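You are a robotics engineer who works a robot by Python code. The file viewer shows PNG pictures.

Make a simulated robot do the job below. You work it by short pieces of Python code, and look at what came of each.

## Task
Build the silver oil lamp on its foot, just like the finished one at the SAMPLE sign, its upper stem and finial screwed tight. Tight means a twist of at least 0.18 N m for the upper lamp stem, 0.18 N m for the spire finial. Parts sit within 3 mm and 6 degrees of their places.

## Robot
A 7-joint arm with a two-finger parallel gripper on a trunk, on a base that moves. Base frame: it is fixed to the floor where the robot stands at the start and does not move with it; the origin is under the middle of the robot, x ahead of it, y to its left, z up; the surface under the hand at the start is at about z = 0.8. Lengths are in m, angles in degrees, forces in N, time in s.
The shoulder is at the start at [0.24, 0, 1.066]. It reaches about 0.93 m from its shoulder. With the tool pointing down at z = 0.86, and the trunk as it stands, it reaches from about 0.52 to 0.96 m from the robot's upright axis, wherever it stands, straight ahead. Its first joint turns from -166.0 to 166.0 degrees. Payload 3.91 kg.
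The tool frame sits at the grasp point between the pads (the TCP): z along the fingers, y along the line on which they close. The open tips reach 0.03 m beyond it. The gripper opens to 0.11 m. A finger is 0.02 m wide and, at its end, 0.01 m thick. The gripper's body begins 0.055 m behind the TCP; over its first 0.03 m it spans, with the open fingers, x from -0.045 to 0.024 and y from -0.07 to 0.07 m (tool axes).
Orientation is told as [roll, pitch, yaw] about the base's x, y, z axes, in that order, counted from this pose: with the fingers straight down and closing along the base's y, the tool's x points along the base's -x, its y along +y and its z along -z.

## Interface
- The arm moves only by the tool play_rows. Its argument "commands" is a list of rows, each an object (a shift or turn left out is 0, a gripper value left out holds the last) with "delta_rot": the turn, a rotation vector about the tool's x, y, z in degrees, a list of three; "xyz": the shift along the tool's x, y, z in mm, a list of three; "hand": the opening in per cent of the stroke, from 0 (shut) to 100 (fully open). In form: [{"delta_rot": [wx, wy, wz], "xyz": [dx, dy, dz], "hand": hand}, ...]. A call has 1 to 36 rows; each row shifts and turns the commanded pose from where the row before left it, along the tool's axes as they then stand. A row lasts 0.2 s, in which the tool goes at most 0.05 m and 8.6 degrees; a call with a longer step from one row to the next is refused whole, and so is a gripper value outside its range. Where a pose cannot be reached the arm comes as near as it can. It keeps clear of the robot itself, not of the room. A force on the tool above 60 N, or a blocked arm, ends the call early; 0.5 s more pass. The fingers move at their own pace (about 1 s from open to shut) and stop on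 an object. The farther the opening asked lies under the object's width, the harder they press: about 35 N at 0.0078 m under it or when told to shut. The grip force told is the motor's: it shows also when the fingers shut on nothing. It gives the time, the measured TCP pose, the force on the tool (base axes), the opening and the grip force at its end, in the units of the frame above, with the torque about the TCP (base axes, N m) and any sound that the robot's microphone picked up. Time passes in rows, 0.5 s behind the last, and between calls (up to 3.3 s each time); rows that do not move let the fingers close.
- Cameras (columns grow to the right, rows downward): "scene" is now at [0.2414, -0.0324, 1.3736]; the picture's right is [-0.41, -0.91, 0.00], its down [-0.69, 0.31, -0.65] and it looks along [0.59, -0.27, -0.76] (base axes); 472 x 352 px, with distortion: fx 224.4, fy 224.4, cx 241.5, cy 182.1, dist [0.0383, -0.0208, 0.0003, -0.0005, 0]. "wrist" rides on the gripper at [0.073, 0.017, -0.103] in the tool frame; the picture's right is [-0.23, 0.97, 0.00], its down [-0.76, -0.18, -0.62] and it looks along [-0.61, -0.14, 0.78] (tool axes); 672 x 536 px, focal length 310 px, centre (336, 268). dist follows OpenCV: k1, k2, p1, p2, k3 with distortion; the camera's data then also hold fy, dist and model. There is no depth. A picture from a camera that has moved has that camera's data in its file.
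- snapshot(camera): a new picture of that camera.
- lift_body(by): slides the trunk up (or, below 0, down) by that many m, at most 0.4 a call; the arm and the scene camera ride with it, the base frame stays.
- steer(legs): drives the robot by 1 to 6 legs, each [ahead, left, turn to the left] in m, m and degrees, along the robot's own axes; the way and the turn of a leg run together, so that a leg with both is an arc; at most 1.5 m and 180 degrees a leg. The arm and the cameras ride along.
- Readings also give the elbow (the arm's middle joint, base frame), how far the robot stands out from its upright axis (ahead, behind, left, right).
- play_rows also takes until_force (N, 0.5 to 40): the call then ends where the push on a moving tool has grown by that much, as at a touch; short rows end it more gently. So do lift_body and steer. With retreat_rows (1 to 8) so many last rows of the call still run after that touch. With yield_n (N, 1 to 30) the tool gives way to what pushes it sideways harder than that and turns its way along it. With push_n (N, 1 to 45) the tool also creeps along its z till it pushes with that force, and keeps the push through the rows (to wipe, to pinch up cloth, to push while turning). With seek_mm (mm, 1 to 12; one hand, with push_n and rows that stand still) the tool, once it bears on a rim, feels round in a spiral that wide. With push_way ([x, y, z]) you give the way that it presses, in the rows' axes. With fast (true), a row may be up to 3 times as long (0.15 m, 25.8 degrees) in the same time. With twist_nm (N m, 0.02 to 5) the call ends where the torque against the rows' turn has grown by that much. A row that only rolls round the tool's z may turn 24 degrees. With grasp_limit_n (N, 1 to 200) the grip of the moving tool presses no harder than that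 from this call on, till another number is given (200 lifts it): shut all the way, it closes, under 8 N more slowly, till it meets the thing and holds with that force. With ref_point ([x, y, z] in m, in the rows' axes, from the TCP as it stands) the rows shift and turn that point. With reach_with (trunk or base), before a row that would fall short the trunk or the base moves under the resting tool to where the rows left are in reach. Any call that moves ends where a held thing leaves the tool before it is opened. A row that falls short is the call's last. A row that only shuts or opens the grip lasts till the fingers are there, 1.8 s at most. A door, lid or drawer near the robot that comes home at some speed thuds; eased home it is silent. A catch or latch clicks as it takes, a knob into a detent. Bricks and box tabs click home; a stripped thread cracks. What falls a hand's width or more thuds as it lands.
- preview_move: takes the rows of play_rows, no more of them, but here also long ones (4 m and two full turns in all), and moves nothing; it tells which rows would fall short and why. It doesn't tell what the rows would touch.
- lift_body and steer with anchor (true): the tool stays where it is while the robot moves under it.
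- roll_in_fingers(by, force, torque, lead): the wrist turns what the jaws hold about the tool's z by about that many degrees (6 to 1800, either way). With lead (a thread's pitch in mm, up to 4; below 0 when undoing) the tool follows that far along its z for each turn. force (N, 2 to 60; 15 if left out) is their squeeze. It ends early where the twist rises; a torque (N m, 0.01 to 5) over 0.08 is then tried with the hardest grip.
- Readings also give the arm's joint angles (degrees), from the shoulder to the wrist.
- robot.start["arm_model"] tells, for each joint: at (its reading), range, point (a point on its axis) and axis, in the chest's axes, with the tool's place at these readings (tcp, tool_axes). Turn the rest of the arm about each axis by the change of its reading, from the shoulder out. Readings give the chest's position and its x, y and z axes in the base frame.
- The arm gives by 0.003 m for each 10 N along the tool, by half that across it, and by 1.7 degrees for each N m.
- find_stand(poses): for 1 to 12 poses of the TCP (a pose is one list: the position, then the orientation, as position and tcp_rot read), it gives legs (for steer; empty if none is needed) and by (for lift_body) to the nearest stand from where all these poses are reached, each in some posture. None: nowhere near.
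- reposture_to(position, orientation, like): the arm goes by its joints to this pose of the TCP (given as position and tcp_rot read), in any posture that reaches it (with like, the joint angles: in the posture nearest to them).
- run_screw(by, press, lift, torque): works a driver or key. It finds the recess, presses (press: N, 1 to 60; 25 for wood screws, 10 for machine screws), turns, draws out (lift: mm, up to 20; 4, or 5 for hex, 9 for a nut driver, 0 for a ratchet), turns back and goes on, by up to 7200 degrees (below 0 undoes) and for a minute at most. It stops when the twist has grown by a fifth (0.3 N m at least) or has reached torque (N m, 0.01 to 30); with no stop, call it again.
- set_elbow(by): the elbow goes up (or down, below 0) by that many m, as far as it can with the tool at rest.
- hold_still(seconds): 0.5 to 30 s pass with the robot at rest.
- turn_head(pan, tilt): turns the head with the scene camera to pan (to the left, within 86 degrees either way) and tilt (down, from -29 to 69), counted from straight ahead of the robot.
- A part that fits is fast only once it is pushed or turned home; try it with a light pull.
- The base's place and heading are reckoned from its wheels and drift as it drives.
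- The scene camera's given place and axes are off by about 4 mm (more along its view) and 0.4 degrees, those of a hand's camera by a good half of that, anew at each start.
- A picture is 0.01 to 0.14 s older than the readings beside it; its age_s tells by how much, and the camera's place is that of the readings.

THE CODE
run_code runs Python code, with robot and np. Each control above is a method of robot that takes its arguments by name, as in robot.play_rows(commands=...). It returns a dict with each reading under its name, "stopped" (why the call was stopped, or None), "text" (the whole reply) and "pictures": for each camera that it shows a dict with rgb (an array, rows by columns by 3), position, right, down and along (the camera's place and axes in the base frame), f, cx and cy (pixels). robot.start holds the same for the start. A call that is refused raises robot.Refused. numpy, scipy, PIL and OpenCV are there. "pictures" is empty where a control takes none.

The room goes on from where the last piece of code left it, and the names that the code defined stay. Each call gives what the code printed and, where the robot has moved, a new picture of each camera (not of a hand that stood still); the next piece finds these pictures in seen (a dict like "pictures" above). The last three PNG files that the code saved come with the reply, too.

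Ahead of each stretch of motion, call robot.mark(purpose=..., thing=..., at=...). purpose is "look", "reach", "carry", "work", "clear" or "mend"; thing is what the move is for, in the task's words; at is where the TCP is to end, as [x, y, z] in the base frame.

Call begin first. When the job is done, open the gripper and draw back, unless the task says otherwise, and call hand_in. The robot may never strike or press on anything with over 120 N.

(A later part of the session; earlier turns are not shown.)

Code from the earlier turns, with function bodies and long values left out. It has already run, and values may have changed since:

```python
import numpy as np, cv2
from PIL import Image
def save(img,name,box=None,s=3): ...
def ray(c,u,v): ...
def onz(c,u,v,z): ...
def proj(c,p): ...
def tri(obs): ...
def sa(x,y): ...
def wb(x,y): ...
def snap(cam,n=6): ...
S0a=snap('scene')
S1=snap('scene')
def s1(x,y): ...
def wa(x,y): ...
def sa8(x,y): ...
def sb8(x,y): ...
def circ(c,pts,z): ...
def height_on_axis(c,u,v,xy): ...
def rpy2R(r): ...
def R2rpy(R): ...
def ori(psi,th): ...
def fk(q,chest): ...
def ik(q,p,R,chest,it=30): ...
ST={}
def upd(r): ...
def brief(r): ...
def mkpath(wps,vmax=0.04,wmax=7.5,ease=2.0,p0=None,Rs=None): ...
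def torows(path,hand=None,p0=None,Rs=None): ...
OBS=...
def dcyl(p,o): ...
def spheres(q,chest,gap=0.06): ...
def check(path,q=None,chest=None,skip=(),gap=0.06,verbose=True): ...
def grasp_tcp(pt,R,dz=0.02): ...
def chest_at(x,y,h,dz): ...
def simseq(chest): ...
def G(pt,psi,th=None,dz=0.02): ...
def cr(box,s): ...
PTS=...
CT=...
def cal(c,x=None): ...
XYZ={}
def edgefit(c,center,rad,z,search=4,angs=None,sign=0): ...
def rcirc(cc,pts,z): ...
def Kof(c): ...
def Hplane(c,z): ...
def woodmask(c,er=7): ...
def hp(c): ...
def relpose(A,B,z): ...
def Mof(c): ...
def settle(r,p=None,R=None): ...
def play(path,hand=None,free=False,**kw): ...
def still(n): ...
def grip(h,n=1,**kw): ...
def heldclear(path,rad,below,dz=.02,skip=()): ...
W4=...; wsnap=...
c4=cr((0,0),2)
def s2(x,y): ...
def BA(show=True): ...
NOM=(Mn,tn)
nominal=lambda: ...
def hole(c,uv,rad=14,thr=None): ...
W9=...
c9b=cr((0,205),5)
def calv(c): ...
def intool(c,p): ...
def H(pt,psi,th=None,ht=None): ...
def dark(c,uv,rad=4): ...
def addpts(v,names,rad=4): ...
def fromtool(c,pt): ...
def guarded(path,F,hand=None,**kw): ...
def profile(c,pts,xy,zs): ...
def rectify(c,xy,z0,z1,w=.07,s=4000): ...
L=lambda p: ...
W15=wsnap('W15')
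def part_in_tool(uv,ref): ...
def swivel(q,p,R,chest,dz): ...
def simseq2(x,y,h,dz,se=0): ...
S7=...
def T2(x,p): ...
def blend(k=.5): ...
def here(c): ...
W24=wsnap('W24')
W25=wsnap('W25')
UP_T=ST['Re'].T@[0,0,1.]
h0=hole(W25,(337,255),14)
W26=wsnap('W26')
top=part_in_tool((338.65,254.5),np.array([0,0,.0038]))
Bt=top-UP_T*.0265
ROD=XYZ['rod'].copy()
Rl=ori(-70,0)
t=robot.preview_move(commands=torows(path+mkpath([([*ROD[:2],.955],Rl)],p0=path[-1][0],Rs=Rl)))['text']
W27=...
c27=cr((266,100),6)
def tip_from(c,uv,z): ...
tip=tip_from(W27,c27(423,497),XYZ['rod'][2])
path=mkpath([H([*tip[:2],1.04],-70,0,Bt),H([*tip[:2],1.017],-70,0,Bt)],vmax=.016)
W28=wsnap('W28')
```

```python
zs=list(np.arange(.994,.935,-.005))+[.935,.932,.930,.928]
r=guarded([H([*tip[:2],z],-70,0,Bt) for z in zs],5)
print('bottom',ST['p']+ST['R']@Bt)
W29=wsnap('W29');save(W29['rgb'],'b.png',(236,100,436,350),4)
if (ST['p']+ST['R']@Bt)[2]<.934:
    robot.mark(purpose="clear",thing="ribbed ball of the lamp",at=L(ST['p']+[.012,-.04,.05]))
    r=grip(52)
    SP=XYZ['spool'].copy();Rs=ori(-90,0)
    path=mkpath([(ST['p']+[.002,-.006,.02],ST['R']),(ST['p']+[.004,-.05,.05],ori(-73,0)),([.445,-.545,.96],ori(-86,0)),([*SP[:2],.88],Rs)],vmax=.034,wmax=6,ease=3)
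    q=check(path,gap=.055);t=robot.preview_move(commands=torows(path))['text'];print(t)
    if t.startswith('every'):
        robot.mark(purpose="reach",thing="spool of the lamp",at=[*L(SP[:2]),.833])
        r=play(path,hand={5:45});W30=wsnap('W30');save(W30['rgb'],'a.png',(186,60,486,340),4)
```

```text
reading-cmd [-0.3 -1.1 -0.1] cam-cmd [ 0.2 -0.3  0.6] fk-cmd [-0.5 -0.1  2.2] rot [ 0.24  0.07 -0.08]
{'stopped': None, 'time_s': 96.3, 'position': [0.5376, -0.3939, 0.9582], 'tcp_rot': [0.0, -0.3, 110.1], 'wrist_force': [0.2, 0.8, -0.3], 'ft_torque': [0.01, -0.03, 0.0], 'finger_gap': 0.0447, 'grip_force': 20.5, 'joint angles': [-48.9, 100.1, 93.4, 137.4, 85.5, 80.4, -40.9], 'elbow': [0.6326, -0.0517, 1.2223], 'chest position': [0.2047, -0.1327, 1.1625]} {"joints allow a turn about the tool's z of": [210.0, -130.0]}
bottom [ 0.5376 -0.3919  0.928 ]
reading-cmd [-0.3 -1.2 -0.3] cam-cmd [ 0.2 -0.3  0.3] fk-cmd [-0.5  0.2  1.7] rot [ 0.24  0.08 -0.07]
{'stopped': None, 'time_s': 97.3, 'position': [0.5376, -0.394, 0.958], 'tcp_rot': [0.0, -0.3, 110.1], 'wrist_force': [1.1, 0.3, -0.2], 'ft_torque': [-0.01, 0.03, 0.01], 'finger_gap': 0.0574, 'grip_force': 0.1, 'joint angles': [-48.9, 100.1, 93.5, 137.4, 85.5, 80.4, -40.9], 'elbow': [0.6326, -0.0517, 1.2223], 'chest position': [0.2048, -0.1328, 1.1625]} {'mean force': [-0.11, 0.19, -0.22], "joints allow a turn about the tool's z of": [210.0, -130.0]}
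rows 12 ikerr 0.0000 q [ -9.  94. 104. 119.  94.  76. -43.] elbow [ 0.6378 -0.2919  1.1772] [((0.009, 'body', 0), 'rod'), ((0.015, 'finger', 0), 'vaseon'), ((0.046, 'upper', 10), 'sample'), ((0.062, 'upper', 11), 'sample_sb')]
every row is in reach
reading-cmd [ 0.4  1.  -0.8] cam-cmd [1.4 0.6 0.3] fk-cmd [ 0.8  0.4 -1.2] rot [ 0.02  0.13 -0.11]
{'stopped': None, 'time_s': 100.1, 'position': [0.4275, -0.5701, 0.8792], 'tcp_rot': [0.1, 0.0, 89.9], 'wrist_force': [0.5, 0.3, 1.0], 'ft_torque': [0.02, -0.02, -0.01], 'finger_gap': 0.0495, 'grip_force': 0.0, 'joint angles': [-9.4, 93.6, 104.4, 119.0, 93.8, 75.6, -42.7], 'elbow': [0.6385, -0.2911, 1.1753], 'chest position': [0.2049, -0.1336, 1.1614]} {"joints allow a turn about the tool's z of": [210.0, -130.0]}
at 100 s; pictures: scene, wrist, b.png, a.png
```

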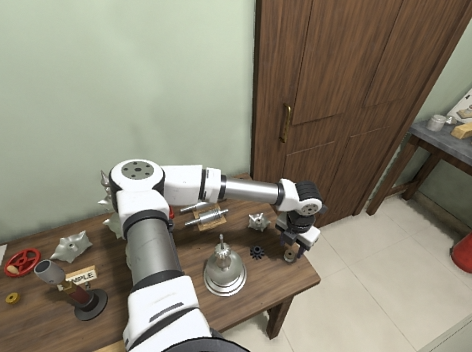

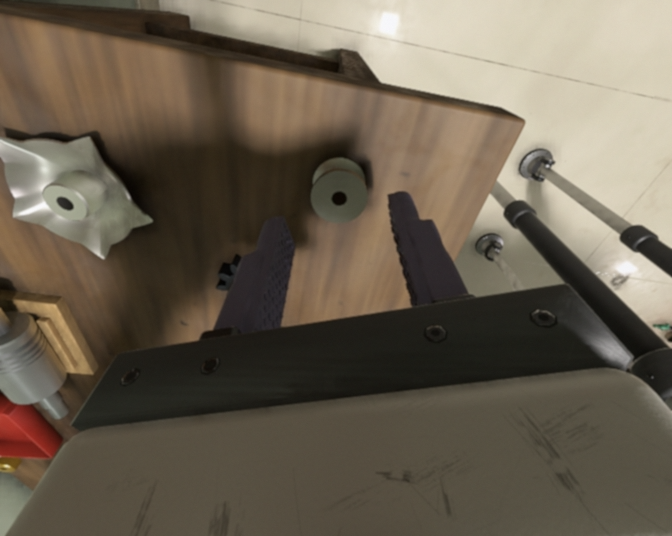

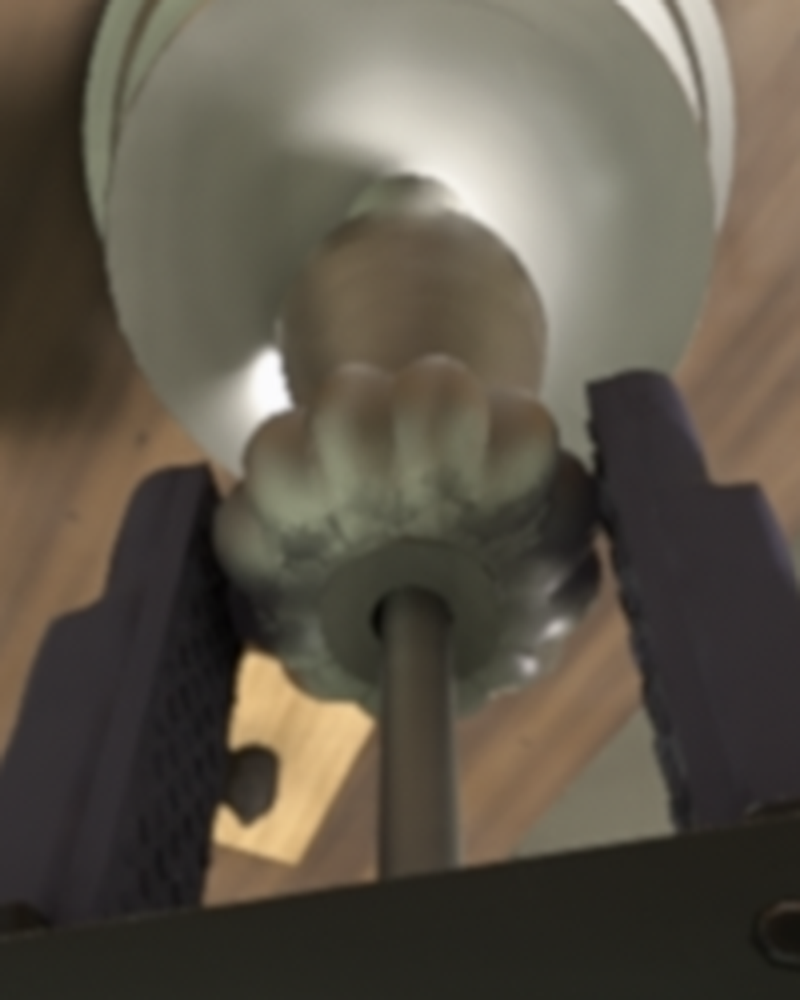

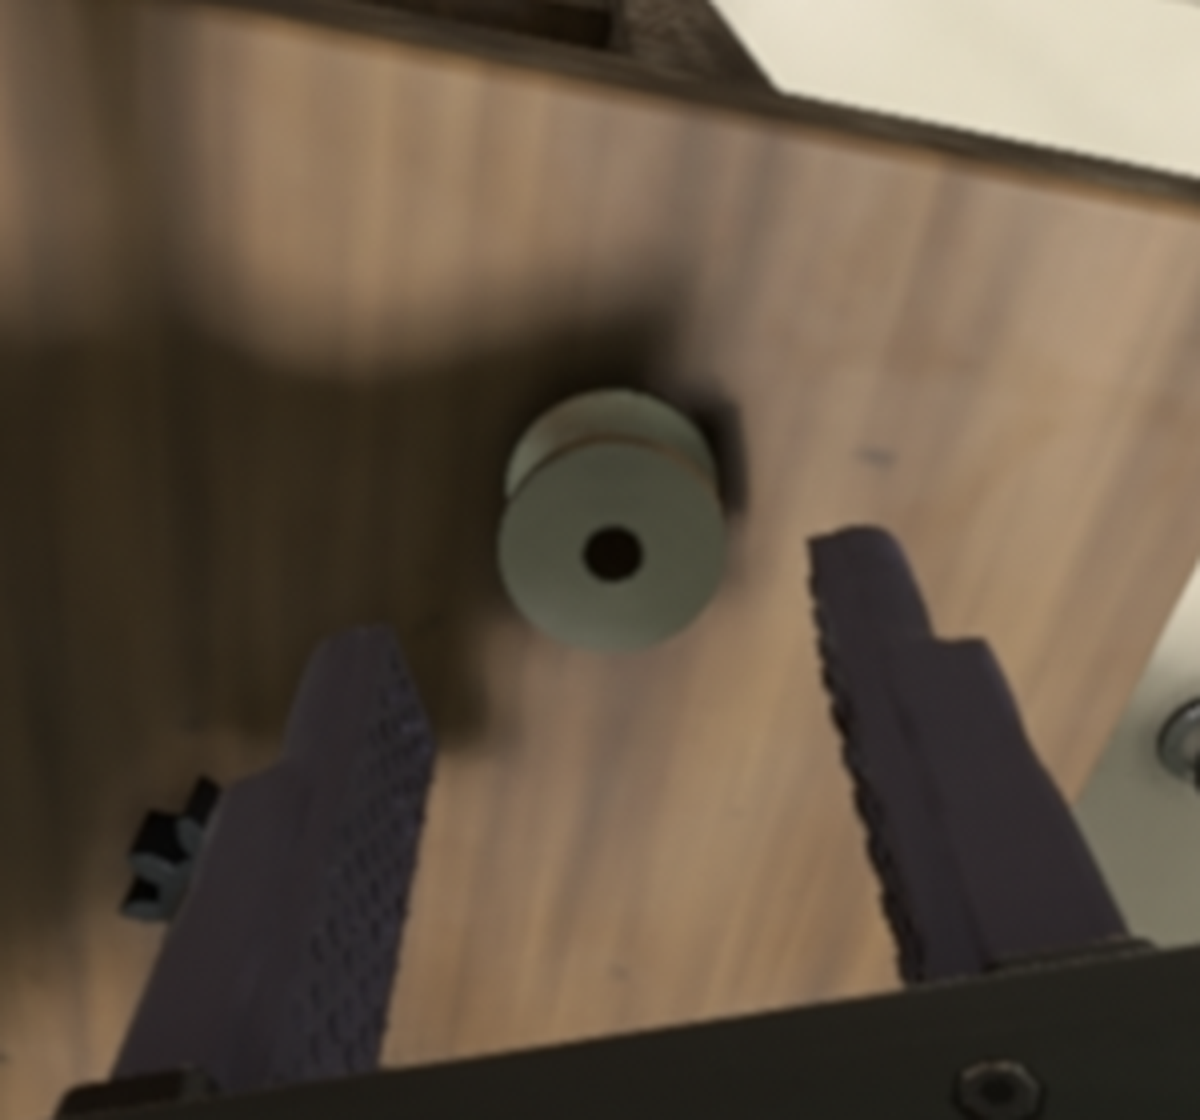

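```python
addpts('W30',['spool','sbowl'],5.5)
SP=tip_from(W30,hole(W30,PTS['spool']['W30'],12)[0],.823);print(SP)
path=mkpath([([*SP[:2],.86],Rs),([*SP[:2],.8345],Rs)],vmax=.016);check(path)
r=play(path)
r=guarded([(np.r_[SP[:2],z],Rs) for z in (.833,.8315,.8303)],2.5)
r=grip(0,n=3,grasp_limit_n=20)
W31=wsnap('W31');UP_T=ST['Re'].T@[0,0,1.];zg=.5*(ST['p'][2]+ST['pe'][2]);print(hole(W31,(338,250),14))
robot.mark(purpose="carry",thing="spool of the lamp",at=[.5368,-.393,.979])
r=play(mkpath([(ST['p']+[0,0,.02],ST['R'])],vmax=.012))
W32=wsnap('W32');print(hole(W32,(338,250),14));save(W32['rgb'],'a.png',(186,130,486,370),4)
```

```text
spool [337.9 197. ] [ 0.9 -1.9]
sbowl [ 63.8 201.3] [4.1 3.5]
[ 0.4264 -0.5708  0.823 ]
rows 5 ikerr 0.0000 q [ -8.  90. 109. 117.  99.  73. -43.] elbow [ 0.6361 -0.298   1.1511] [((0.042, 'elbow', 4), 'rod'), ((0.045, 'upper', 4), 'sample_sb'), ((0.046, 'upper', 1), 'sample'), ((0.091, 'upper', 4), 'sample_bb')]
reading-cmd [-0.3  0.6  1.7] cam-cmd [1.1 0.1 1.1] fk-cmd [-0.4 -0.1  0.4] rot [-0.04  0.01  0.03]
{'stopped': None, 'time_s': 101.4, 'position': [0.4261, -0.5702, 0.8362], 'tcp_rot': [0.1, 0.0, 89.9], 'wrist_force': [0.4, 0.4, -0.1], 'ft_torque': [-0.01, 0.0, 0.02], 'finger_gap': 0.0495, 'grip_force': 0.2, 'joint angles': [-8.1, 90.2, 109.2, 117.1, 98.8, 72.8, -43.4], 'elbow': [0.6371, -0.2986, 1.1519], 'chest position': [0.2048, -0.1336, 1.1614]} {"joints allow a turn about the tool's z of": [210.0, -130.0]}
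reading-cmd [-0.6  0.3  0.2] cam-cmd [-0.2  0.4  0.8] fk-cmd [-0.9 -0.3 -0.3] rot [ 0.02  0.11 -0.05]
{'stopped': None, 'time_s': 102.4, 'position': [0.4258, -0.5705, 0.8305], 'tcp_rot': [0.1, 0.1, 89.9], 'wrist_force': [-0.4, -0.1, -0.3], 'ft_torque': [0.01, 0.01, 0.02], 'finger_gap': 0.0495, 'grip_force': 0.0, 'joint angles': [-7.9, 89.8, 109.7, 116.8, 99.3, 72.5, -43.4], 'elbow': [0.6398, -0.2979, 1.1485], 'chest position': [0.2048, -0.1335, 1.1614]} {"joints allow a turn about the tool's z of": [210.0, -130.0]}
reading-cmd [-0.8  0.3  0.2] cam-cmd [-0.4  0.5  0.7] fk-cmd [-0.9 -0.4 -0.3] rot [ 0.03  0.11 -0.06]
{'stopped': None, 'time_s': 104.2, 'position': [0.4256, -0.5705, 0.8305], 'tcp_rot': [0.1, 0.0, 89.9], 'wrist_force': [0.4, -0.4, -0.2], 'ft_torque': [0.01, -0.02, 0.03], 'finger_gap': 0.0308, 'grip_force': 20.3, 'joint angles': [-7.9, 89.8, 109.7, 116.8, 99.3, 72.5, -43.4], 'elbow': [0.6398, -0.2979, 1.1485], 'chest position': [0.2048, -0.1336, 1.1614]} {'mean force': [0.05, -0.24, 0.12], "joints allow a turn about the tool's z of": [210.0, -130.0]}
(array([338.2843, 247.2497]), np.float64(17.472918200531833))
reading-cmd [-0.9  0.8  0.9] cam-cmd [-0.8 -0.3  1.5] fk-cmd [-1.6  0.2  0.2] rot [-0.1  -0.04 -0.04]
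{'stopped': None, 'time_s': 105.3, 'position': [0.4255, -0.57, 0.8512], 'tcp_rot': [0.1, 0.1, 89.9], 'wrist_force': [0.2, -1.0, -0.5], 'ft_torque': [0.0, 0.0, -0.01], 'finger_gap': 0.0308, 'grip_force': 20.6, 'joint angles': [-8.4, 91.5, 107.6, 118.0, 97.0, 73.7, -43.4], 'elbow': [0.6346, -0.295, 1.1603], 'chest position': [0.2048, -0.1336, 1.1614]} {"joints allow a turn about the tool's z of": [210.0, -130.0]}
(array([338.255 , 247.2345]), np.float64(17.6424717438355))
at 105 s; pictures: scene, wrist, a.png
```

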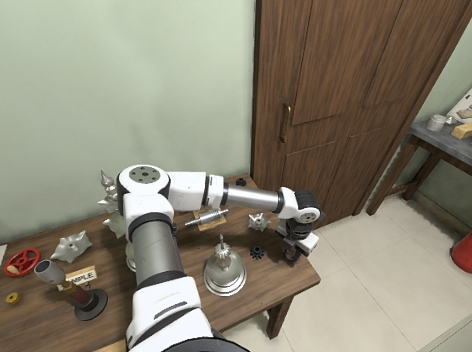

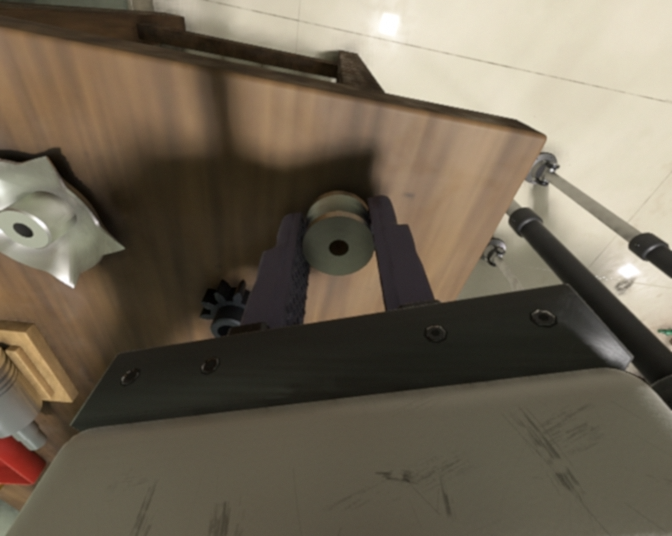

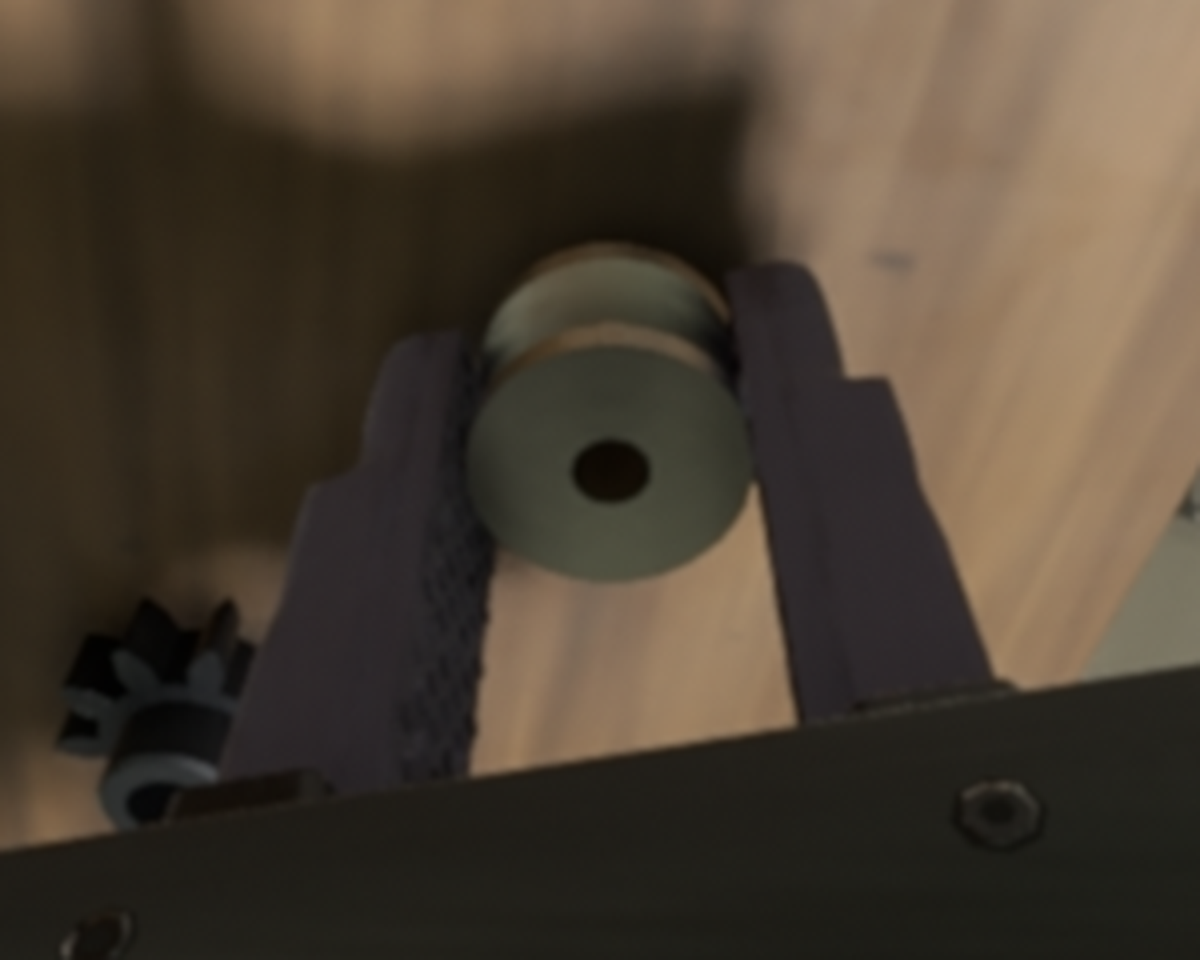

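```python
PTS['sbowl'].pop('W30')
top=part_in_tool((338.26,247.24),np.array([0,0,zg-.823]));Bt=top-UP_T*.023;print(top*1e3,Bt*1e3,UP_T)
path=mkpath([([.43,-.565,.92],Rs),([.485,-.48,1.06],ori(-80,0)),([.5376,-.392,1.087],Rl)],vmax=.03,wmax=5,ease=4)
q=check(path,gap=.031);t=robot.preview_move(commands=torows(path))['text'];print(t)
if t.startswith('every'):
    r=play(path);W33=wsnap('W33');print(hole(W33,(338,247),14));save(W33['rgb'],'a.png',(266,100,406,290),6);print((proj(cal(W33),XYZ['rod'])+.5-[266,100])*6)
```

```text
[0.0049 0.1219 7.5344] [ 0.0167  0.078  30.5344] [-0.0005  0.0019 -1.    ]
rows 16 ikerr 0.0001 q [-51. 105.  72. 133.  67.  92. -38.] elbow [ 0.6159 -0.0396  1.2678] [((0.044, 'finger', 13), 'rod'), ((0.046, 'upper', 2), 'sample'), ((0.053, 'upper', 0), 'sample_sb'), ((0.102, 'upper', 0), 'sample_bb')]
every row is in reach
reading-cmd [-0.3  0.2  0.6] cam-cmd [-0.5 -0.8  0.8] fk-cmd [-1.1 -0.8 -0.5] rot [ 0.05 -0.2   0.19]
{'stopped': None, 'time_s': 109.0, 'position': [0.5373, -0.3918, 1.0876], 'tcp_rot': [-0.2, 0.1, 110.2], 'wrist_force': [0.0, -0.3, 0.5], 'ft_torque': [-0.01, -0.02, 0.01], 'finger_gap': 0.0308, 'grip_force': 20.8, 'joint angles': [-51.0, 105.5, 72.5, 133.3, 67.0, 91.7, -38.2], 'elbow': [0.617, -0.0408, 1.2691], 'chest position': [0.2048, -0.1336, 1.1613]} {"joints allow a turn about the tool's z of": [210.0, -140.0]}
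(array([337.9011, 241.3145]), np.float64(23.316802645343863))
[[442.9642 502.5617]]
at 109 s; pictures: scene, wrist, a.png
```

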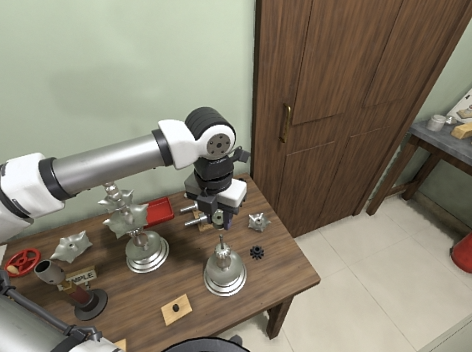

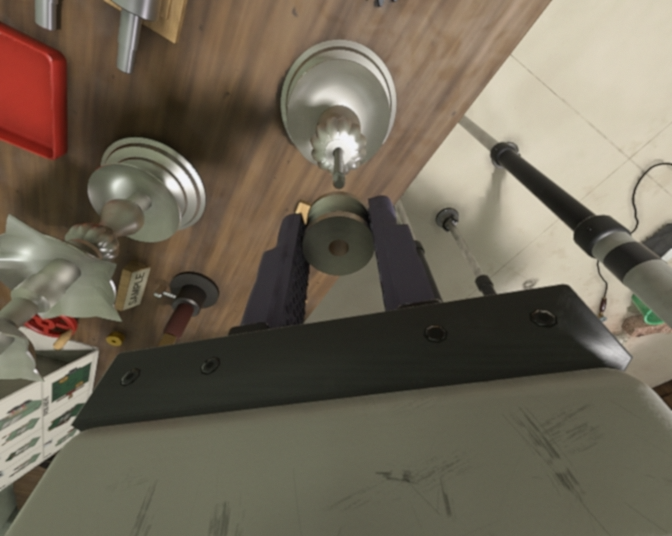

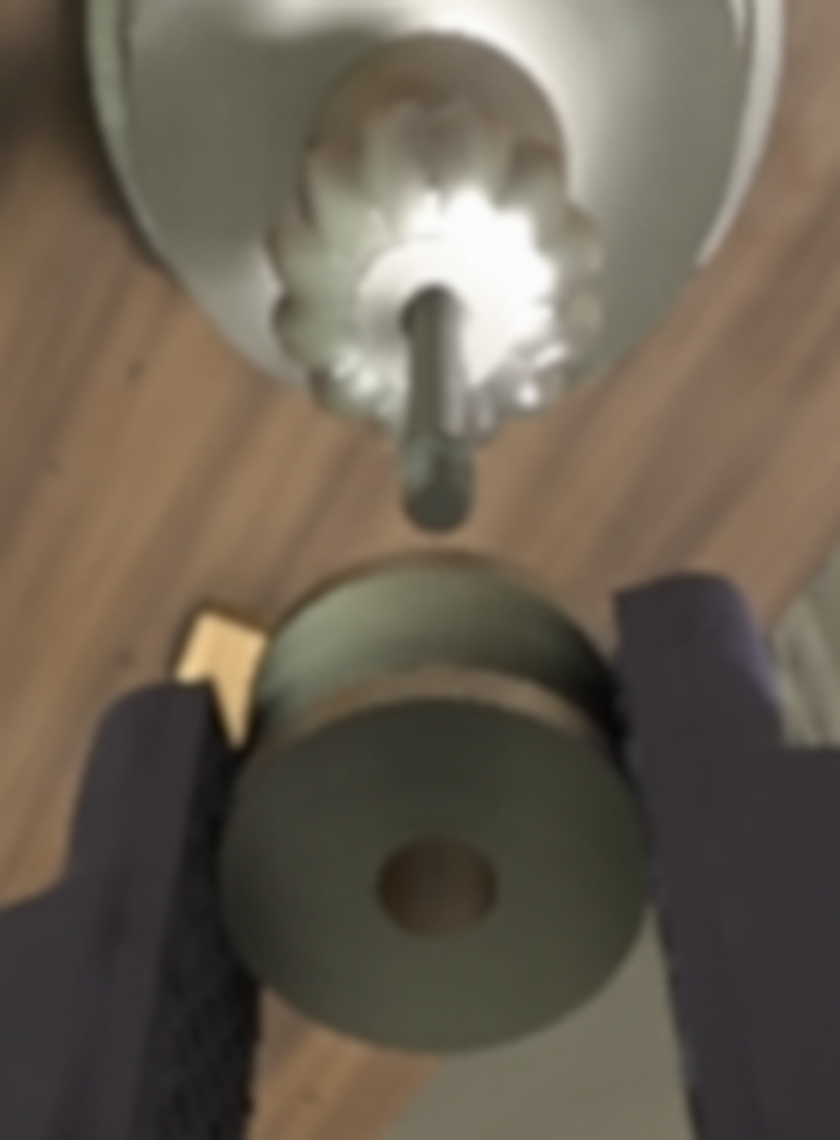

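```python
tip=tip_from(W33,c27(437,504),1.0107);print(tip)
path=mkpath([H([*tip[:2],1.04],-70,0,Bt),H([*tip[:2],1.016],-70,0,Bt)],vmax=.016)
r=play(path)
zs=list(np.arange(1.0145,1.003,-.0015))+list(np.arange(1.001,.956,-.005))+list(np.arange(.9545,.943,-.0015))
r=guarded([H([*tip[:2],z],-70,0,Bt) for z in zs],4)
print('bottom',ST['p']+ST['R']@Bt)
W34=wsnap('W34');save(W34['rgb'],'a.png',(236,100,436,350),4)
```

```text
[ 0.5374 -0.392   1.0107]
reading-cmd [-1.  -0.1  0.8] cam-cmd [-1.1  1.2  0.7] fk-cmd [-0.8 -0.2  0.3] rot [ 0.16 -0.15  0.11]
{'stopped': None, 'time_s': 110.4, 'position': [0.5365, -0.3921, 1.0473], 'tcp_rot': [-0.2, 0.0, 110.2], 'wrist_force': [-0.8, -0.3, -0.7], 'ft_torque': [-0.02, 0.01, -0.02], 'finger_gap': 0.0308, 'grip_force': 20.5, 'joint angles': [-50.6, 102.8, 78.1, 135.7, 72.8, 89.0, -39.5], 'elbow': [0.6244, -0.0393, 1.2477], 'chest position': [0.2057, -0.1329, 1.161]} {"joints allow a turn about the tool's z of": [210.0, -140.0]}
pose from readings [ 0.5379 -0.3933  0.9827] [ 0.5387 -0.392   0.9825]
{'stopped': "stopped in row 22: the force on the tool changed by as much as was asked; the commanded pose now lies on the row's line, as far along as the tool got", 'time_s': 115.3, 'position': [0.5379, -0.3933, 0.9827], 'tcp_rot': [-0.2, 0.0, 110.2], 'wrist_force': [0.5, -0.7, 0.5], 'ft_torque': [0.01, 0.0, 0.0], 'finger_gap': 0.0308, 'grip_force': 20.9, 'joint angles': [-49.6, 99.3, 88.5, 137.5, 82.8, 84.2, -40.9], 'elbow': [0.6305, -0.0429, 1.2177], 'chest position': [0.2058, -0.1328, 1.161]} {"joints allow a turn about the tool's z of": [210.0, -130.0], 'stopped in row 22': "the force on the tool changed by as much as was asked; the commanded pose now lies on the row's line, as far along as the tool got"}
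bottom [ 0.5374 -0.392   0.9521]
at 115 s; pictures: scene, wrist, a.png
```

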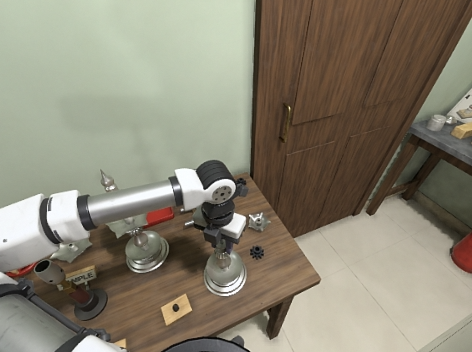

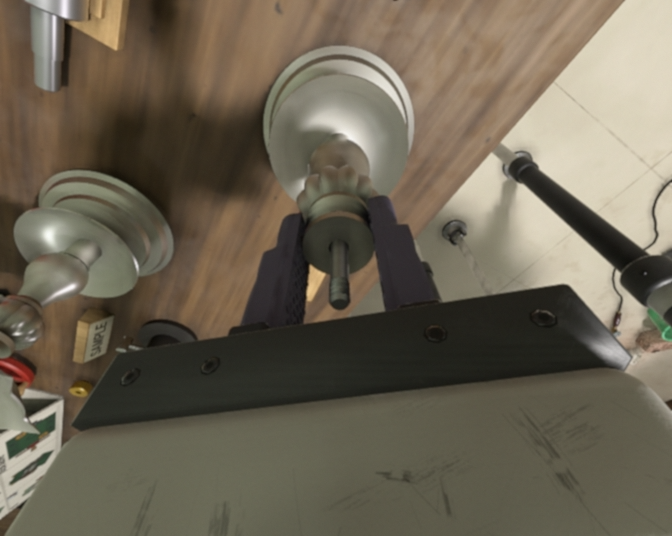

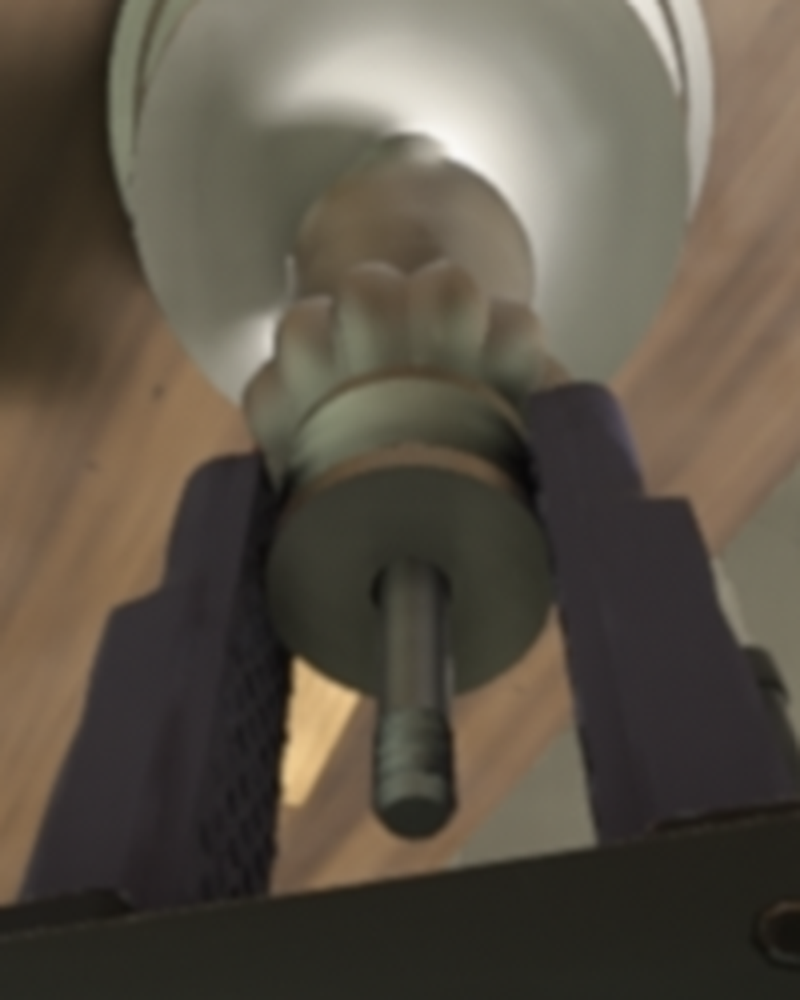

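```python
c34=cr((236,100),4)
def onaxis_tool(uv,xy=(0,0)):
    o,d=ray(cal(CT),*uv);t=np.dot(np.array(xy)-o[:2],d[:2])/np.dot(d[:2],d[:2]);return o+t*d
print('tip in tool',onaxis_tool(c34(413,815),(.0003,0))*1e3)
def spouts(c,pts,z,ctr=None):
    Q=np.array([onz(c,*p,z)[:2] for p in pts])
    if ctr is None: ctr=rcirc(c,pts,z)
    a=np.degrees(np.arctan2(*(Q-ctr[:2]).T[::-1]));return ctr,np.round(a,1),np.round(a%72,1),np.linalg.norm(Q-ctr[:2],axis=1)
print('sample big',spouts(calv(W9),[c9b(*p) for p in [(398,62),(714,215),(592,688),(180,770)]],.987))
cb=cr((335,15),9)
for z in (.812,.816,.82): print('big',spouts(calv(W4),[cb(*p) for p in [(583,85),(903,383),(588,787),(87,697),(103,278)]],z))
print('small',spouts(calv(W30),[(153,221),(103,259),(13,216),(90,135)],.817))
print('wheel handle',tri([(calv(W4),*c4(575,193)),(calv(W15),39,76)]),'wheel',onz(calv(W4),*c4(583,197),.825))
print('card top',tri([(calv(S0a),*sa(120,113)),(calv(S1),*s1(889,292))]),height_on_axis(calv(S0a),*sa(120,113),(1.04,.078)))
print('sign',onz(calv(W4),*c4(775,262),.825),onz(calv(W4),*c4(945,208),.825))
Image.fromarray(rectify(here(W34),tip[:2],.985,1.02,.01,24000)).save('a.png')
save(W27['rgb'],'b.png',(0,200,160,400),5);save(S7['rgb'],'c.png',(90,175,170,250),11)
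```

```text
tip in tool [  0.2583   0.1917 -27.5633]
sample big (array([ 0.7716, -0.2686,  0.065 ]), array([ -84.2, -156. ,  130.9,   58.3]), array([59.8, 60. , 58.9, 58.3]), array([0.065 , 0.0652, 0.0649, 0.0651]))
big (array([ 0.9643, -0.1149,  0.0649]), array([ -57.6, -129.3,  157.8,   86. ,   14.5]), array([14.4, 14.7, 13.8, 14. , 14.5]), array([0.065 , 0.0643, 0.0649, 0.0649, 0.0648]))
big (array([ 0.961 , -0.1124,  0.0641]), array([ -57.6, -129.3,  157.8,   86. ,   14.5]), array([14.4, 14.7, 13.8, 14. , 14.5]), array([0.0642, 0.0635, 0.0641, 0.0641, 0.0641]))
big (array([ 0.9578, -0.1098,  0.0634]), array([ -57.6, -129.3,  157.8,   86. ,   14.5]), array([14.4, 14.7, 13.8, 14. , 14.5]), array([0.0635, 0.0628, 0.0634, 0.0634, 0.0633]))
small (array([ 0.5796, -0.6033,  0.0445]), array([ 146.2,   73.1,    2.9, -141.3]), array([2.2, 1.1, 2.9, 2.7]), array([0.0444, 0.0452, 0.0444, 0.0445]))
wheel handle (array([0.9763, 0.0239, 0.8586]), [array([-1.1,  1. ]), array([ 1. , -1.6])]) wheel [1.0029 0.0106 0.825 ]
card top (array([1.1309, 0.0541, 1.0533]), [array([-0. , -0.2]), array([-0.1,  0.1])]) [1.0432 0.0456 1.0846]
sign [ 0.8763 -0.0466  0.825 ] [ 0.8343 -0.1388  0.825 ]
at 115 s; pictures: a.png, b.png, c.png
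```

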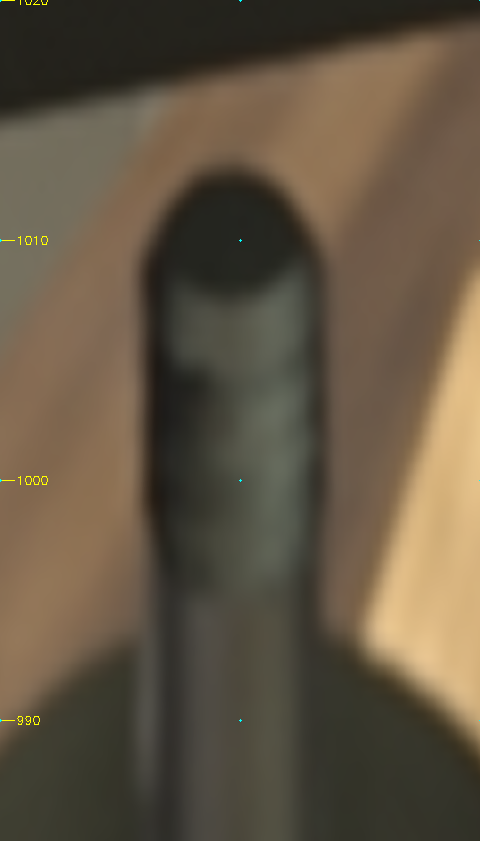

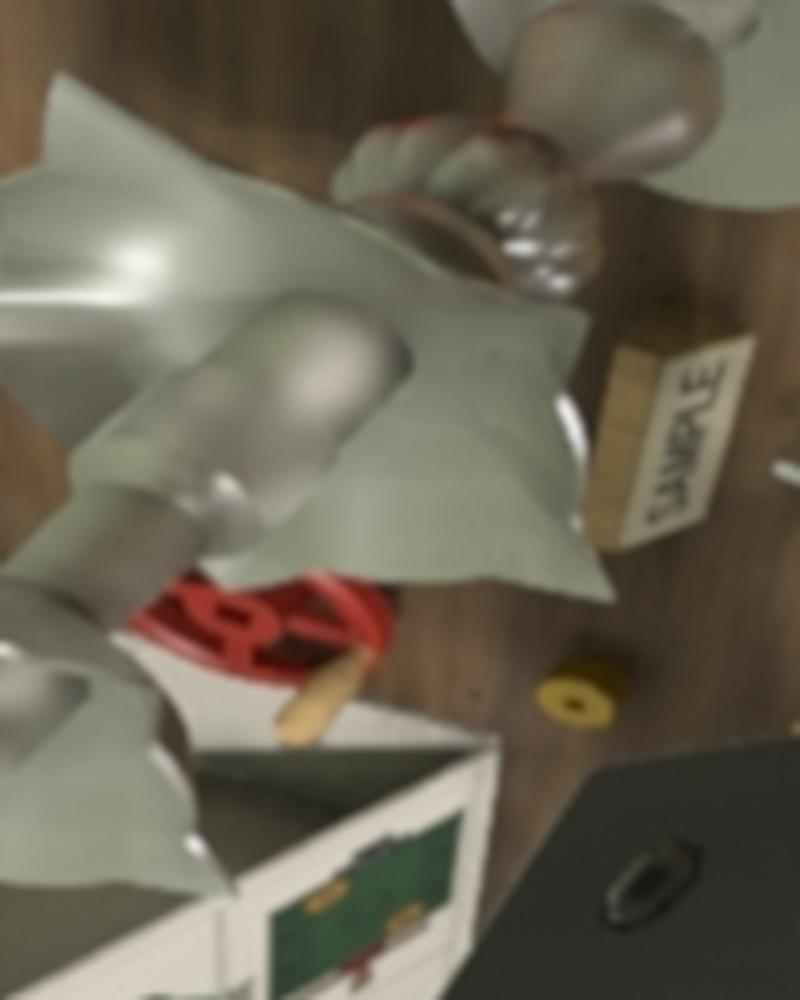

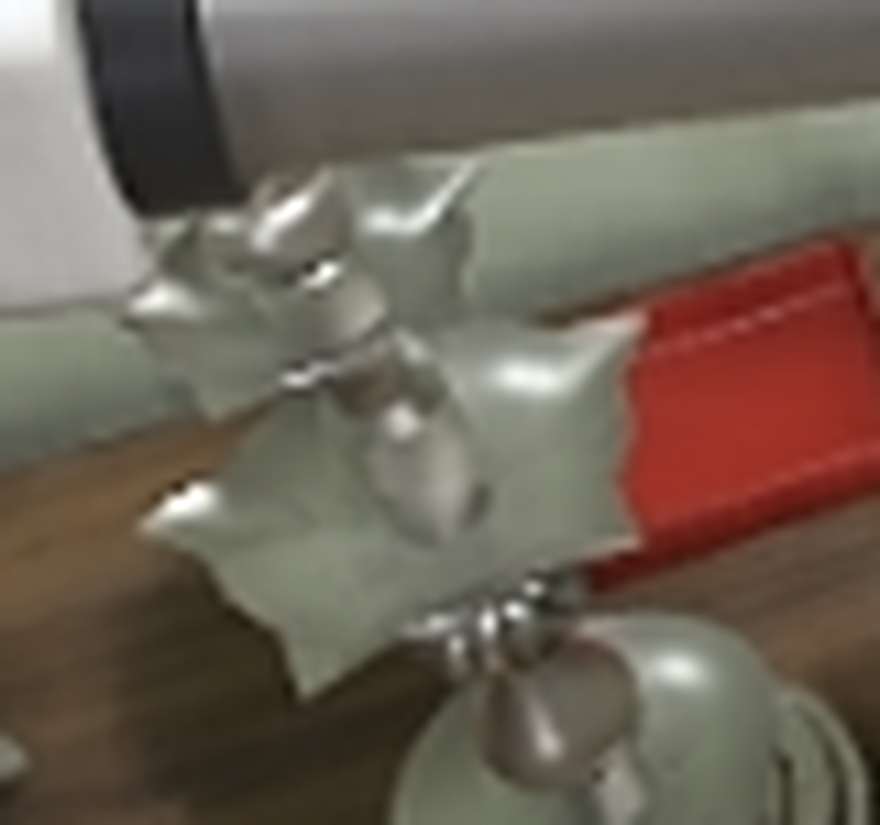

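```python
SM=(.7716,-.2686)
OBS.update({'sample':SM+(.014,1.16),'sample_sb':SM+(.046,1.065),'sample_bb':SM+(.066,.992),'handle':(.978,.022,.012,.868),'wheel':(1.003,.011,.048,.832),
 'card1':(.985,.11,.02,.84),'card2':(1.04,.09,.03,.94),'card3':(1.10,.07,.04,1.06),'sign1':(.865,-.05,.02,.83),'sign2':(.845,-.09,.02,.83),'sign3':(.825,-.13,.02,.83),'tray':(.90,-.36,.075,.83)})
BB=np.array([.962,-.113,.8225])
def bigpath(psi,th):
    return mkpath([(ST['p']+[.0,.0,.035],ST['R']),(ST['p']+[.01,.03,.085],ST['R']),G([.635,-.12,1.08],(psi-70)/2,th*.3,.015),G([.78,-.04,1.08],psi,th*.7,.015),G([.92,-.09,.98],psi,th,.015),G([*BB[:2],.865],psi,th,.015)],vmax=.036,wmax=6,ease=3)
for psi,th in ((-70,0),(-70,20),(-70,30),(-50,25),(-90,20)):
    print('--',psi,th);path=bigpath(psi,th);q=check(path,gap=.04,skip=('rod',))
    p2=mkpath([G([*BB[:2],.818],psi,th,.015)],p0=path[-1][0],Rs=path[-1][1]);q=check(p2,q,gap=.034)
    ql=swivel(q,*p2[-1],ST['chest'],-.04);check(p2[-1:],ql,gap=.034)
    for dp in (-27.3,-99.3):
        p3=mkpath([G([*BB[:2],.88],psi,th,.015),G([.90,-.08,1.03],psi,th,.015),G([.76,-.05,1.09],psi+dp*.1,th,.015),G([.62,-.15,1.09],psi+dp*.5,th,.015),G([*tip[:2],1.06],psi+dp,th,.015),G([*tip[:2],.99],psi+dp,th,.015)],p0=p2[-1][0],Rs=p2[-1][1]);check(p3,q,gap=.024,skip=('rod','vaseon'))
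```

```text
-- -70 0
rows 26 ikerr 0.0000 q [-56.  80.  85.  55. 101.  88.  48.] elbow [ 0.6158 -0.0097  1.1025] [((0.009, 'elbow', 25), 'torch'), ((0.039, 'finger', 0), 'vaseon'), ((0.062, 'finger', 25), 'wheel'), ((0.071, 'finger', 25), 'sign2')]
rows 3 ikerr 0.0000 q [-55.  77.  87.  52. 102.  84.  49.] elbow [ 0.6155 -0.0186  1.0807] [((-0.018, 'elbow', 2), 'torch'), ((0.057, 'body', 2), 'wheel'), ((0.061, 'body', 2), 'sign2'), ((0.066, 'body', 2), 'sign1')]
rows 1 ikerr 0.0001 q [-53.  68.  68.  52. 120.  93.  52.] elbow [ 0.6092 -0.0331  1.0401] [((-0.043, 'elbow', 0), 'torch'), ((0.05, 'upper', 0), 'stem'), ((0.057, 'body', 0), 'wheel'), ((0.061, 'body', 0), 'sign2')]
rows 25 ikerr 0.0000 q [-50.  97.  83. 137.  81.  89. -13.] elbow [ 0.6325 -0.043   1.2079] [((-0.011, 'elbow', 0), 'torch'), ((0.06, 'finger', 0), 'wheel'), ((0.072, 'finger', 0), 'sign2'), ((0.073, 'body', 0), 'handle')]
rows 26 ikerr 0.0000 q [-48.  88.  80. 137.  84.  99.  57.] elbow [ 0.638  -0.0493  1.153 ] [((-0.011, 'elbow', 0), 'torch'), ((0.06, 'finger', 0), 'wheel'), ((0.072, 'finger', 0), 'sign2'), ((0.073, 'body', 0), 'handle')]
-- -70 20
rows 26 ikerr 0.0000 q [-64.  73.  76.  60.  95.  81.  54.] elbow [0.582  0.0303 1.0651] [((0.034, 'elbow', 25), 'torch'), ((0.039, 'finger', 0), 'vaseon'), ((0.063, 'finger', 25), 'wheel'), ((0.065, 'body', 25), 'handle')]
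rows 3 ikerr 0.0000 q [-63.  70.  78.  57.  97.  78.  57.] elbow [0.5808 0.0213 1.0451] [((0.024, 'elbow', 2), 'torch'), ((0.035, 'body', 2), 'handle'), ((0.037, 'body', 2), 'wheel'), ((0.041, 'body', 2), 'sign1')]
rows 1 ikerr 0.0001 q [-59.  61.  59.  57. 113.  87.  59.] elbow [ 0.5772 -0.0039  1.0043] [((0.007, 'elbow', 0), 'torch'), ((0.015, 'elbow', 0), 'stem'), ((0.035, 'body', 0), 'handle'), ((0.036, 'body', 0), 'wheel')]
rows 25 ikerr 0.0000 q [-64.  86.  81. 144.  87.  79.  -6.] elbow [0.5924 0.0369 1.1399] [((0.027, 'elbow', 0), 'torch'), ((0.041, 'body', 0), 'handle'), ((0.05, 'body', 0), 'wheel'), ((0.054, 'body', 0), 'sign1')]
rows 26 ikerr 0.0000 q [-52.  77.  77. 128.  73. 101.  66.] elbow [ 0.6237 -0.0338  1.0863] [((0.027, 'elbow', 0), 'torch'), ((0.041, 'body', 0), 'handle'), ((0.05, 'body', 0), 'wheel'), ((0.054, 'body', 0), 'sign1')]
-- -70 30
rows 26 ikerr 0.0000 q [-67.  69.  72.  61.  91.  78.  59.] elbow [0.5663 0.0398 1.043 ] [((0.038, 'finger', 13), 'torch'), ((0.039, 'finger', 0), 'vaseon'), ((0.049, 'body', 25), 'handle'), ((0.06, 'elbow', 25), 'stem')]
rows 3 ikerr 0.0000 q [-66.  66.  73.  58.  93.  75.  62.] elbow [0.5652 0.0297 1.0243] [((0.02, 'body', 2), 'handle'), ((0.025, 'body', 2), 'wheel'), ((0.028, 'body', 2), 'sign1'), ((0.032, 'body', 2), 'sign2')]
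rows 1 ikerr 0.0001 q [-61.  57.  52.  58. 111.  85.  64.] elbow [ 0.5636 -0.0027  0.9833] [((-0.007, 'elbow', 0), 'stem'), ((0.02, 'body', 0), 'handle'), ((0.022, 'elbow', 0), 'torch'), ((0.025, 'body', 0), 'wheel')]
rows 25 ikerr 0.0000 q [-71.  77.  82. 146.  90.  75.   0.] elbow [0.5597 0.0664 1.087 ] [((0.026, 'body', 0), 'handle'), ((0.039, 'body', 0), 'wheel'), ((0.041, 'body', 0), 'sign1'), ((0.041, 'elbow', 0), 'stem')]
rows 26 ikerr 0.0000 q [-52.  71.  76. 124.  68. 103.  69.] elbow [ 0.6147 -0.0341  1.0541] [((0.026, 'body', 0), 'handle'), ((0.032, 'elbow', 25), 'torch'), ((0.039, 'body', 0), 'wheel'), ((0.041, 'body', 0), 'sign1')]
-- -50 25
rows 26 ikerr 0.0000 q [-71.  71.  78.  71. 100.  73.  30.] elbow [0.5546 0.0572 1.0497] [((0.037, 'fore', 25), 'torch'), ((0.039, 'finger', 0), 'vaseon'), ((0.052, 'body', 25), 'handle'), ((0.057, 'finger', 25), 'wheel')]
rows 3 ikerr 0.0000 q [-70.  68.  80.  69. 101.  69.  33.] elbow [0.5522 0.0488 1.0291] [((0.019, 'body', 2), 'handle'), ((0.029, 'fore', 2), 'torch'), ((0.031, 'body', 2), 'wheel'), ((0.035, 'body', 2), 'sign2')]
rows 1 ikerr 0.0001 q [-67.  59.  66.  69. 113.  77.  36.] elbow [0.5478 0.0247 0.9888] [((0.001, 'elbow', 0), 'stem'), ((0.018, 'fore', 0), 'torch'), ((0.019, 'body', 0), 'handle'), ((0.031, 'body', 0), 'wheel')]
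rows 24 ikerr 0.0250 q [-67.  89.  83. 147.  97.  73. -30.] elbow [0.5805 0.0538 1.1566] [((0.027, 'body', 0), 'handle'), ((0.03, 'fore', 0), 'torch'), ((0.046, 'body', 0), 'wheel'), ((0.049, 'body', 0), 'sign2')]
rows 26 ikerr 0.0000 q [-58.  76.  78. 131.  73.  93.  52.] elbow [ 0.6055 -0.0003  1.079 ] [((0.026, 'body', 0), 'handle'), ((0.03, 'fore', 0), 'torch'), ((0.045, 'body', 0), 'wheel'), ((0.048, 'body', 0), 'sign2')]
-- -90 20
rows 26 ikerr 0.0000 q [-58.  75.  74.  49.  92.  88.  79.] elbow [0.6026 0.0027 1.0745] [((0.016, 'elbow', 25), 'torch'), ((0.039, 'finger', 0), 'vaseon'), ((0.068, 'finger', 25), 'sign2'), ((0.07, 'finger', 25), 'sign1')]
rows 3 ikerr 0.0000 q [-57.  72.  75.  46.  94.  84.  82.] elbow [ 0.6028 -0.0084  1.0557] [((0.001, 'elbow', 2), 'torch'), ((0.039, 'body', 2), 'wheel'), ((0.041, 'body', 2), 'sign1'), ((0.048, 'body', 2), 'handle')]
rows 1 ikerr 0.0001 q [-51.  62.  47.  46. 119.  94.  85.] elbow [ 0.6004 -0.0383  1.0146] [((-0.024, 'elbow', 0), 'torch'), ((0.026, 'elbow', 0), 'stem'), ((0.039, 'body', 0), 'wheel'), ((0.041, 'body', 0), 'sign1')]
rows 25 ikerr 0.0000 q [-62.  81.  79. 139.  82.  85.  17.] elbow [0.5968 0.0249 1.1092] [((0.005, 'elbow', 0), 'torch'), ((0.052, 'body', 0), 'wheel'), ((0.053, 'body', 0), 'handle'), ((0.054, 'body', 0), 'sign1')]
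rows 26 ikerr 0.0000 q [-47.  76.  76. 126.  73. 108.  83.] elbow [ 0.6329 -0.0626  1.0796] [((0.005, 'elbow', 0), 'torch'), ((0.048, 'elbow', 25), 'sample_sb'), ((0.053, 'body', 0), 'handle'), ((0.053, 'body', 0), 'wheel')]
at 115 s; pictures: none, as the robot has not moved
```

```python
for psi,th in ((-70,0),(-60,12),(-55,20)):
    print('--',psi,th)
    path=mkpath([(ST['p']+[.0,.0,.035],ST['R']),(ST['p']+[.01,.03,.09],ST['R']),G([.635,-.12,1.09],(psi-70)/2,th*.3,.015),G([.78,-.05,1.09],psi,th*.7,.015),G([.93,-.10,1.0],psi,th,.015)],vmax=.036,wmax=6,ease=3)
    q=check(path,gap=.04,skip=('rod',))
    q=swivel(q,*path[-1],ST['chest'],.10)
    p2=mkpath([G([*BB[:2],.88],psi,th,.015),G([*BB[:2],.818],psi,th,.015)],p0=path[-1][0],Rs=path[-1][1]);q=check(p2,q,gap=.034)
    ql=swivel(q,*p2[-1],ST['chest'],-.04);check(p2[-1:],ql,gap=.034)
    dp=-27.3
    p3=mkpath([G([*BB[:2],.88],psi,th,.015),G([.90,-.08,1.03],psi,th,.015),G([.76,-.05,1.09],psi+dp*.1,th,.015),G([.62,-.15,1.09],psi+dp*.5,th,.015),G([*tip[:2],1.06],psi+dp,th,.015),G([*tip[:2],.99],psi+dp,th,.015)],p0=p2[-1][0],Rs=p2[-1][1]);check(p3,ql,gap=.024,skip=('rod','vaseon'))
Image.fromarray(np.hstack([rectify(cal(c),xy,.77,.86,.07,4000) for c,xy in ((W4,BB[:2]),(W32,XYZ['sbowl'][:2]))])).save('a.png')
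```

```text
-- -70 0
rows 23 ikerr 0.0000 q [-63.  89.  79.  67.  95. 100.  43.] elbow [0.5977 0.0303 1.1613] [((0.038, 'finger', 0), 'vaseon'), ((0.046, 'finger', 13), 'torch'), ((0.098, 'cam', 13), 'sample'), ((0.107, 'finger', 0), 'dish')]
rows 7 ikerr 0.0000 q [-52.  91. 117.  52.  72.  70.  50.] elbow [ 0.6293 -0.0274  1.1511] [((0.029, 'elbow', 6), 'torch'), ((0.057, 'body', 6), 'wheel'), ((0.061, 'body', 6), 'sign2'), ((0.066, 'body', 6), 'sign1')]
rows 1 ikerr 0.0001 q [-54.  83.  99.  52.  91.  79.  49.] elbow [ 0.6206 -0.0171  1.1094] [((0.001, 'elbow', 0), 'torch'), ((0.057, 'body', 0), 'wheel'), ((0.061, 'body', 0), 'sign2'), ((0.065, 'body', 0), 'sign1')]
rows 25 ikerr 0.0000 q [-51. 115.  90. 137.  73.  72.  -9.] elbow [ 0.6029 -0.0517  1.3137] [((0.01, 'elbow', 0), 'torch'), ((0.06, 'finger', 0), 'wheel'), ((0.072, 'finger', 0), 'sign2'), ((0.073, 'body', 0), 'handle')]
-- -60 12
rows 23 ikerr 0.0000 q [-68.  85.  75.  73.  93.  93.  34.] elbow [0.5746 0.06   1.1393] [((0.038, 'finger', 0), 'vaseon'), ((0.046, 'finger', 15), 'torch'), ((0.105, 'body', 7), 'sample'), ((0.107, 'finger', 0), 'dish')]
rows 7 ikerr 0.0000 q [-60.  88. 108.  59.  74.  64.  42.] elbow [0.6043 0.0184 1.1345] [((0.039, 'body', 6), 'handle'), ((0.04, 'fore', 6), 'torch'), ((0.044, 'body', 6), 'wheel'), ((0.05, 'body', 6), 'sign2')]
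rows 1 ikerr 0.0000 q [-62.  79.  94.  59.  89.  72.  41.] elbow [0.5954 0.0221 1.0928] [((0.023, 'elbow', 0), 'torch'), ((0.039, 'body', 0), 'handle'), ((0.044, 'body', 0), 'wheel'), ((0.05, 'body', 0), 'sign2')]
rows 25 ikerr 0.0000 q [-60. 111.  88. 143.  79.  63. -18.] elbow [0.5873 0.0009 1.2921] [((0.029, 'elbow', 0), 'torch'), ((0.047, 'body', 0), 'handle'), ((0.057, 'finger', 0), 'wheel'), ((0.063, 'body', 0), 'sign2')]
-- -55 20
rows 23 ikerr 0.0000 q [-73.  82.  72.  77.  93.  88.  29.] elbow [0.5558 0.0782 1.1193] [((0.038, 'finger', 0), 'vaseon'), ((0.046, 'finger', 15), 'torch'), ((0.106, 'body', 6), 'sample'), ((0.107, 'finger', 0), 'dish')]
rows 7 ikerr 0.0000 q [-66.  85. 105.  64.  75.  58.  38.] elbow [0.5838 0.0458 1.1205] [((0.025, 'body', 6), 'handle'), ((0.037, 'body', 6), 'wheel'), ((0.041, 'body', 6), 'sign2'), ((0.041, 'fore', 6), 'torch')]
rows 1 ikerr 0.0000 q [-67.  77.  93.  64.  88.  66.  37.] elbow [0.5749 0.0461 1.0802] [((0.025, 'body', 0), 'handle'), ((0.033, 'fore', 0), 'torch'), ((0.037, 'body', 0), 'wheel'), ((0.041, 'body', 0), 'sign2')]
rows 25 ikerr 0.0000 q [-66. 110.  88. 147.  85.  56. -24.] elbow [0.5709 0.0309 1.2839] [((0.033, 'body', 0), 'handle'), ((0.037, 'fore', 0), 'torch'), ((0.05, 'body', 0), 'wheel'), ((0.054, 'body', 0), 'sign2')]
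at 115 s; pictures: a.png
```

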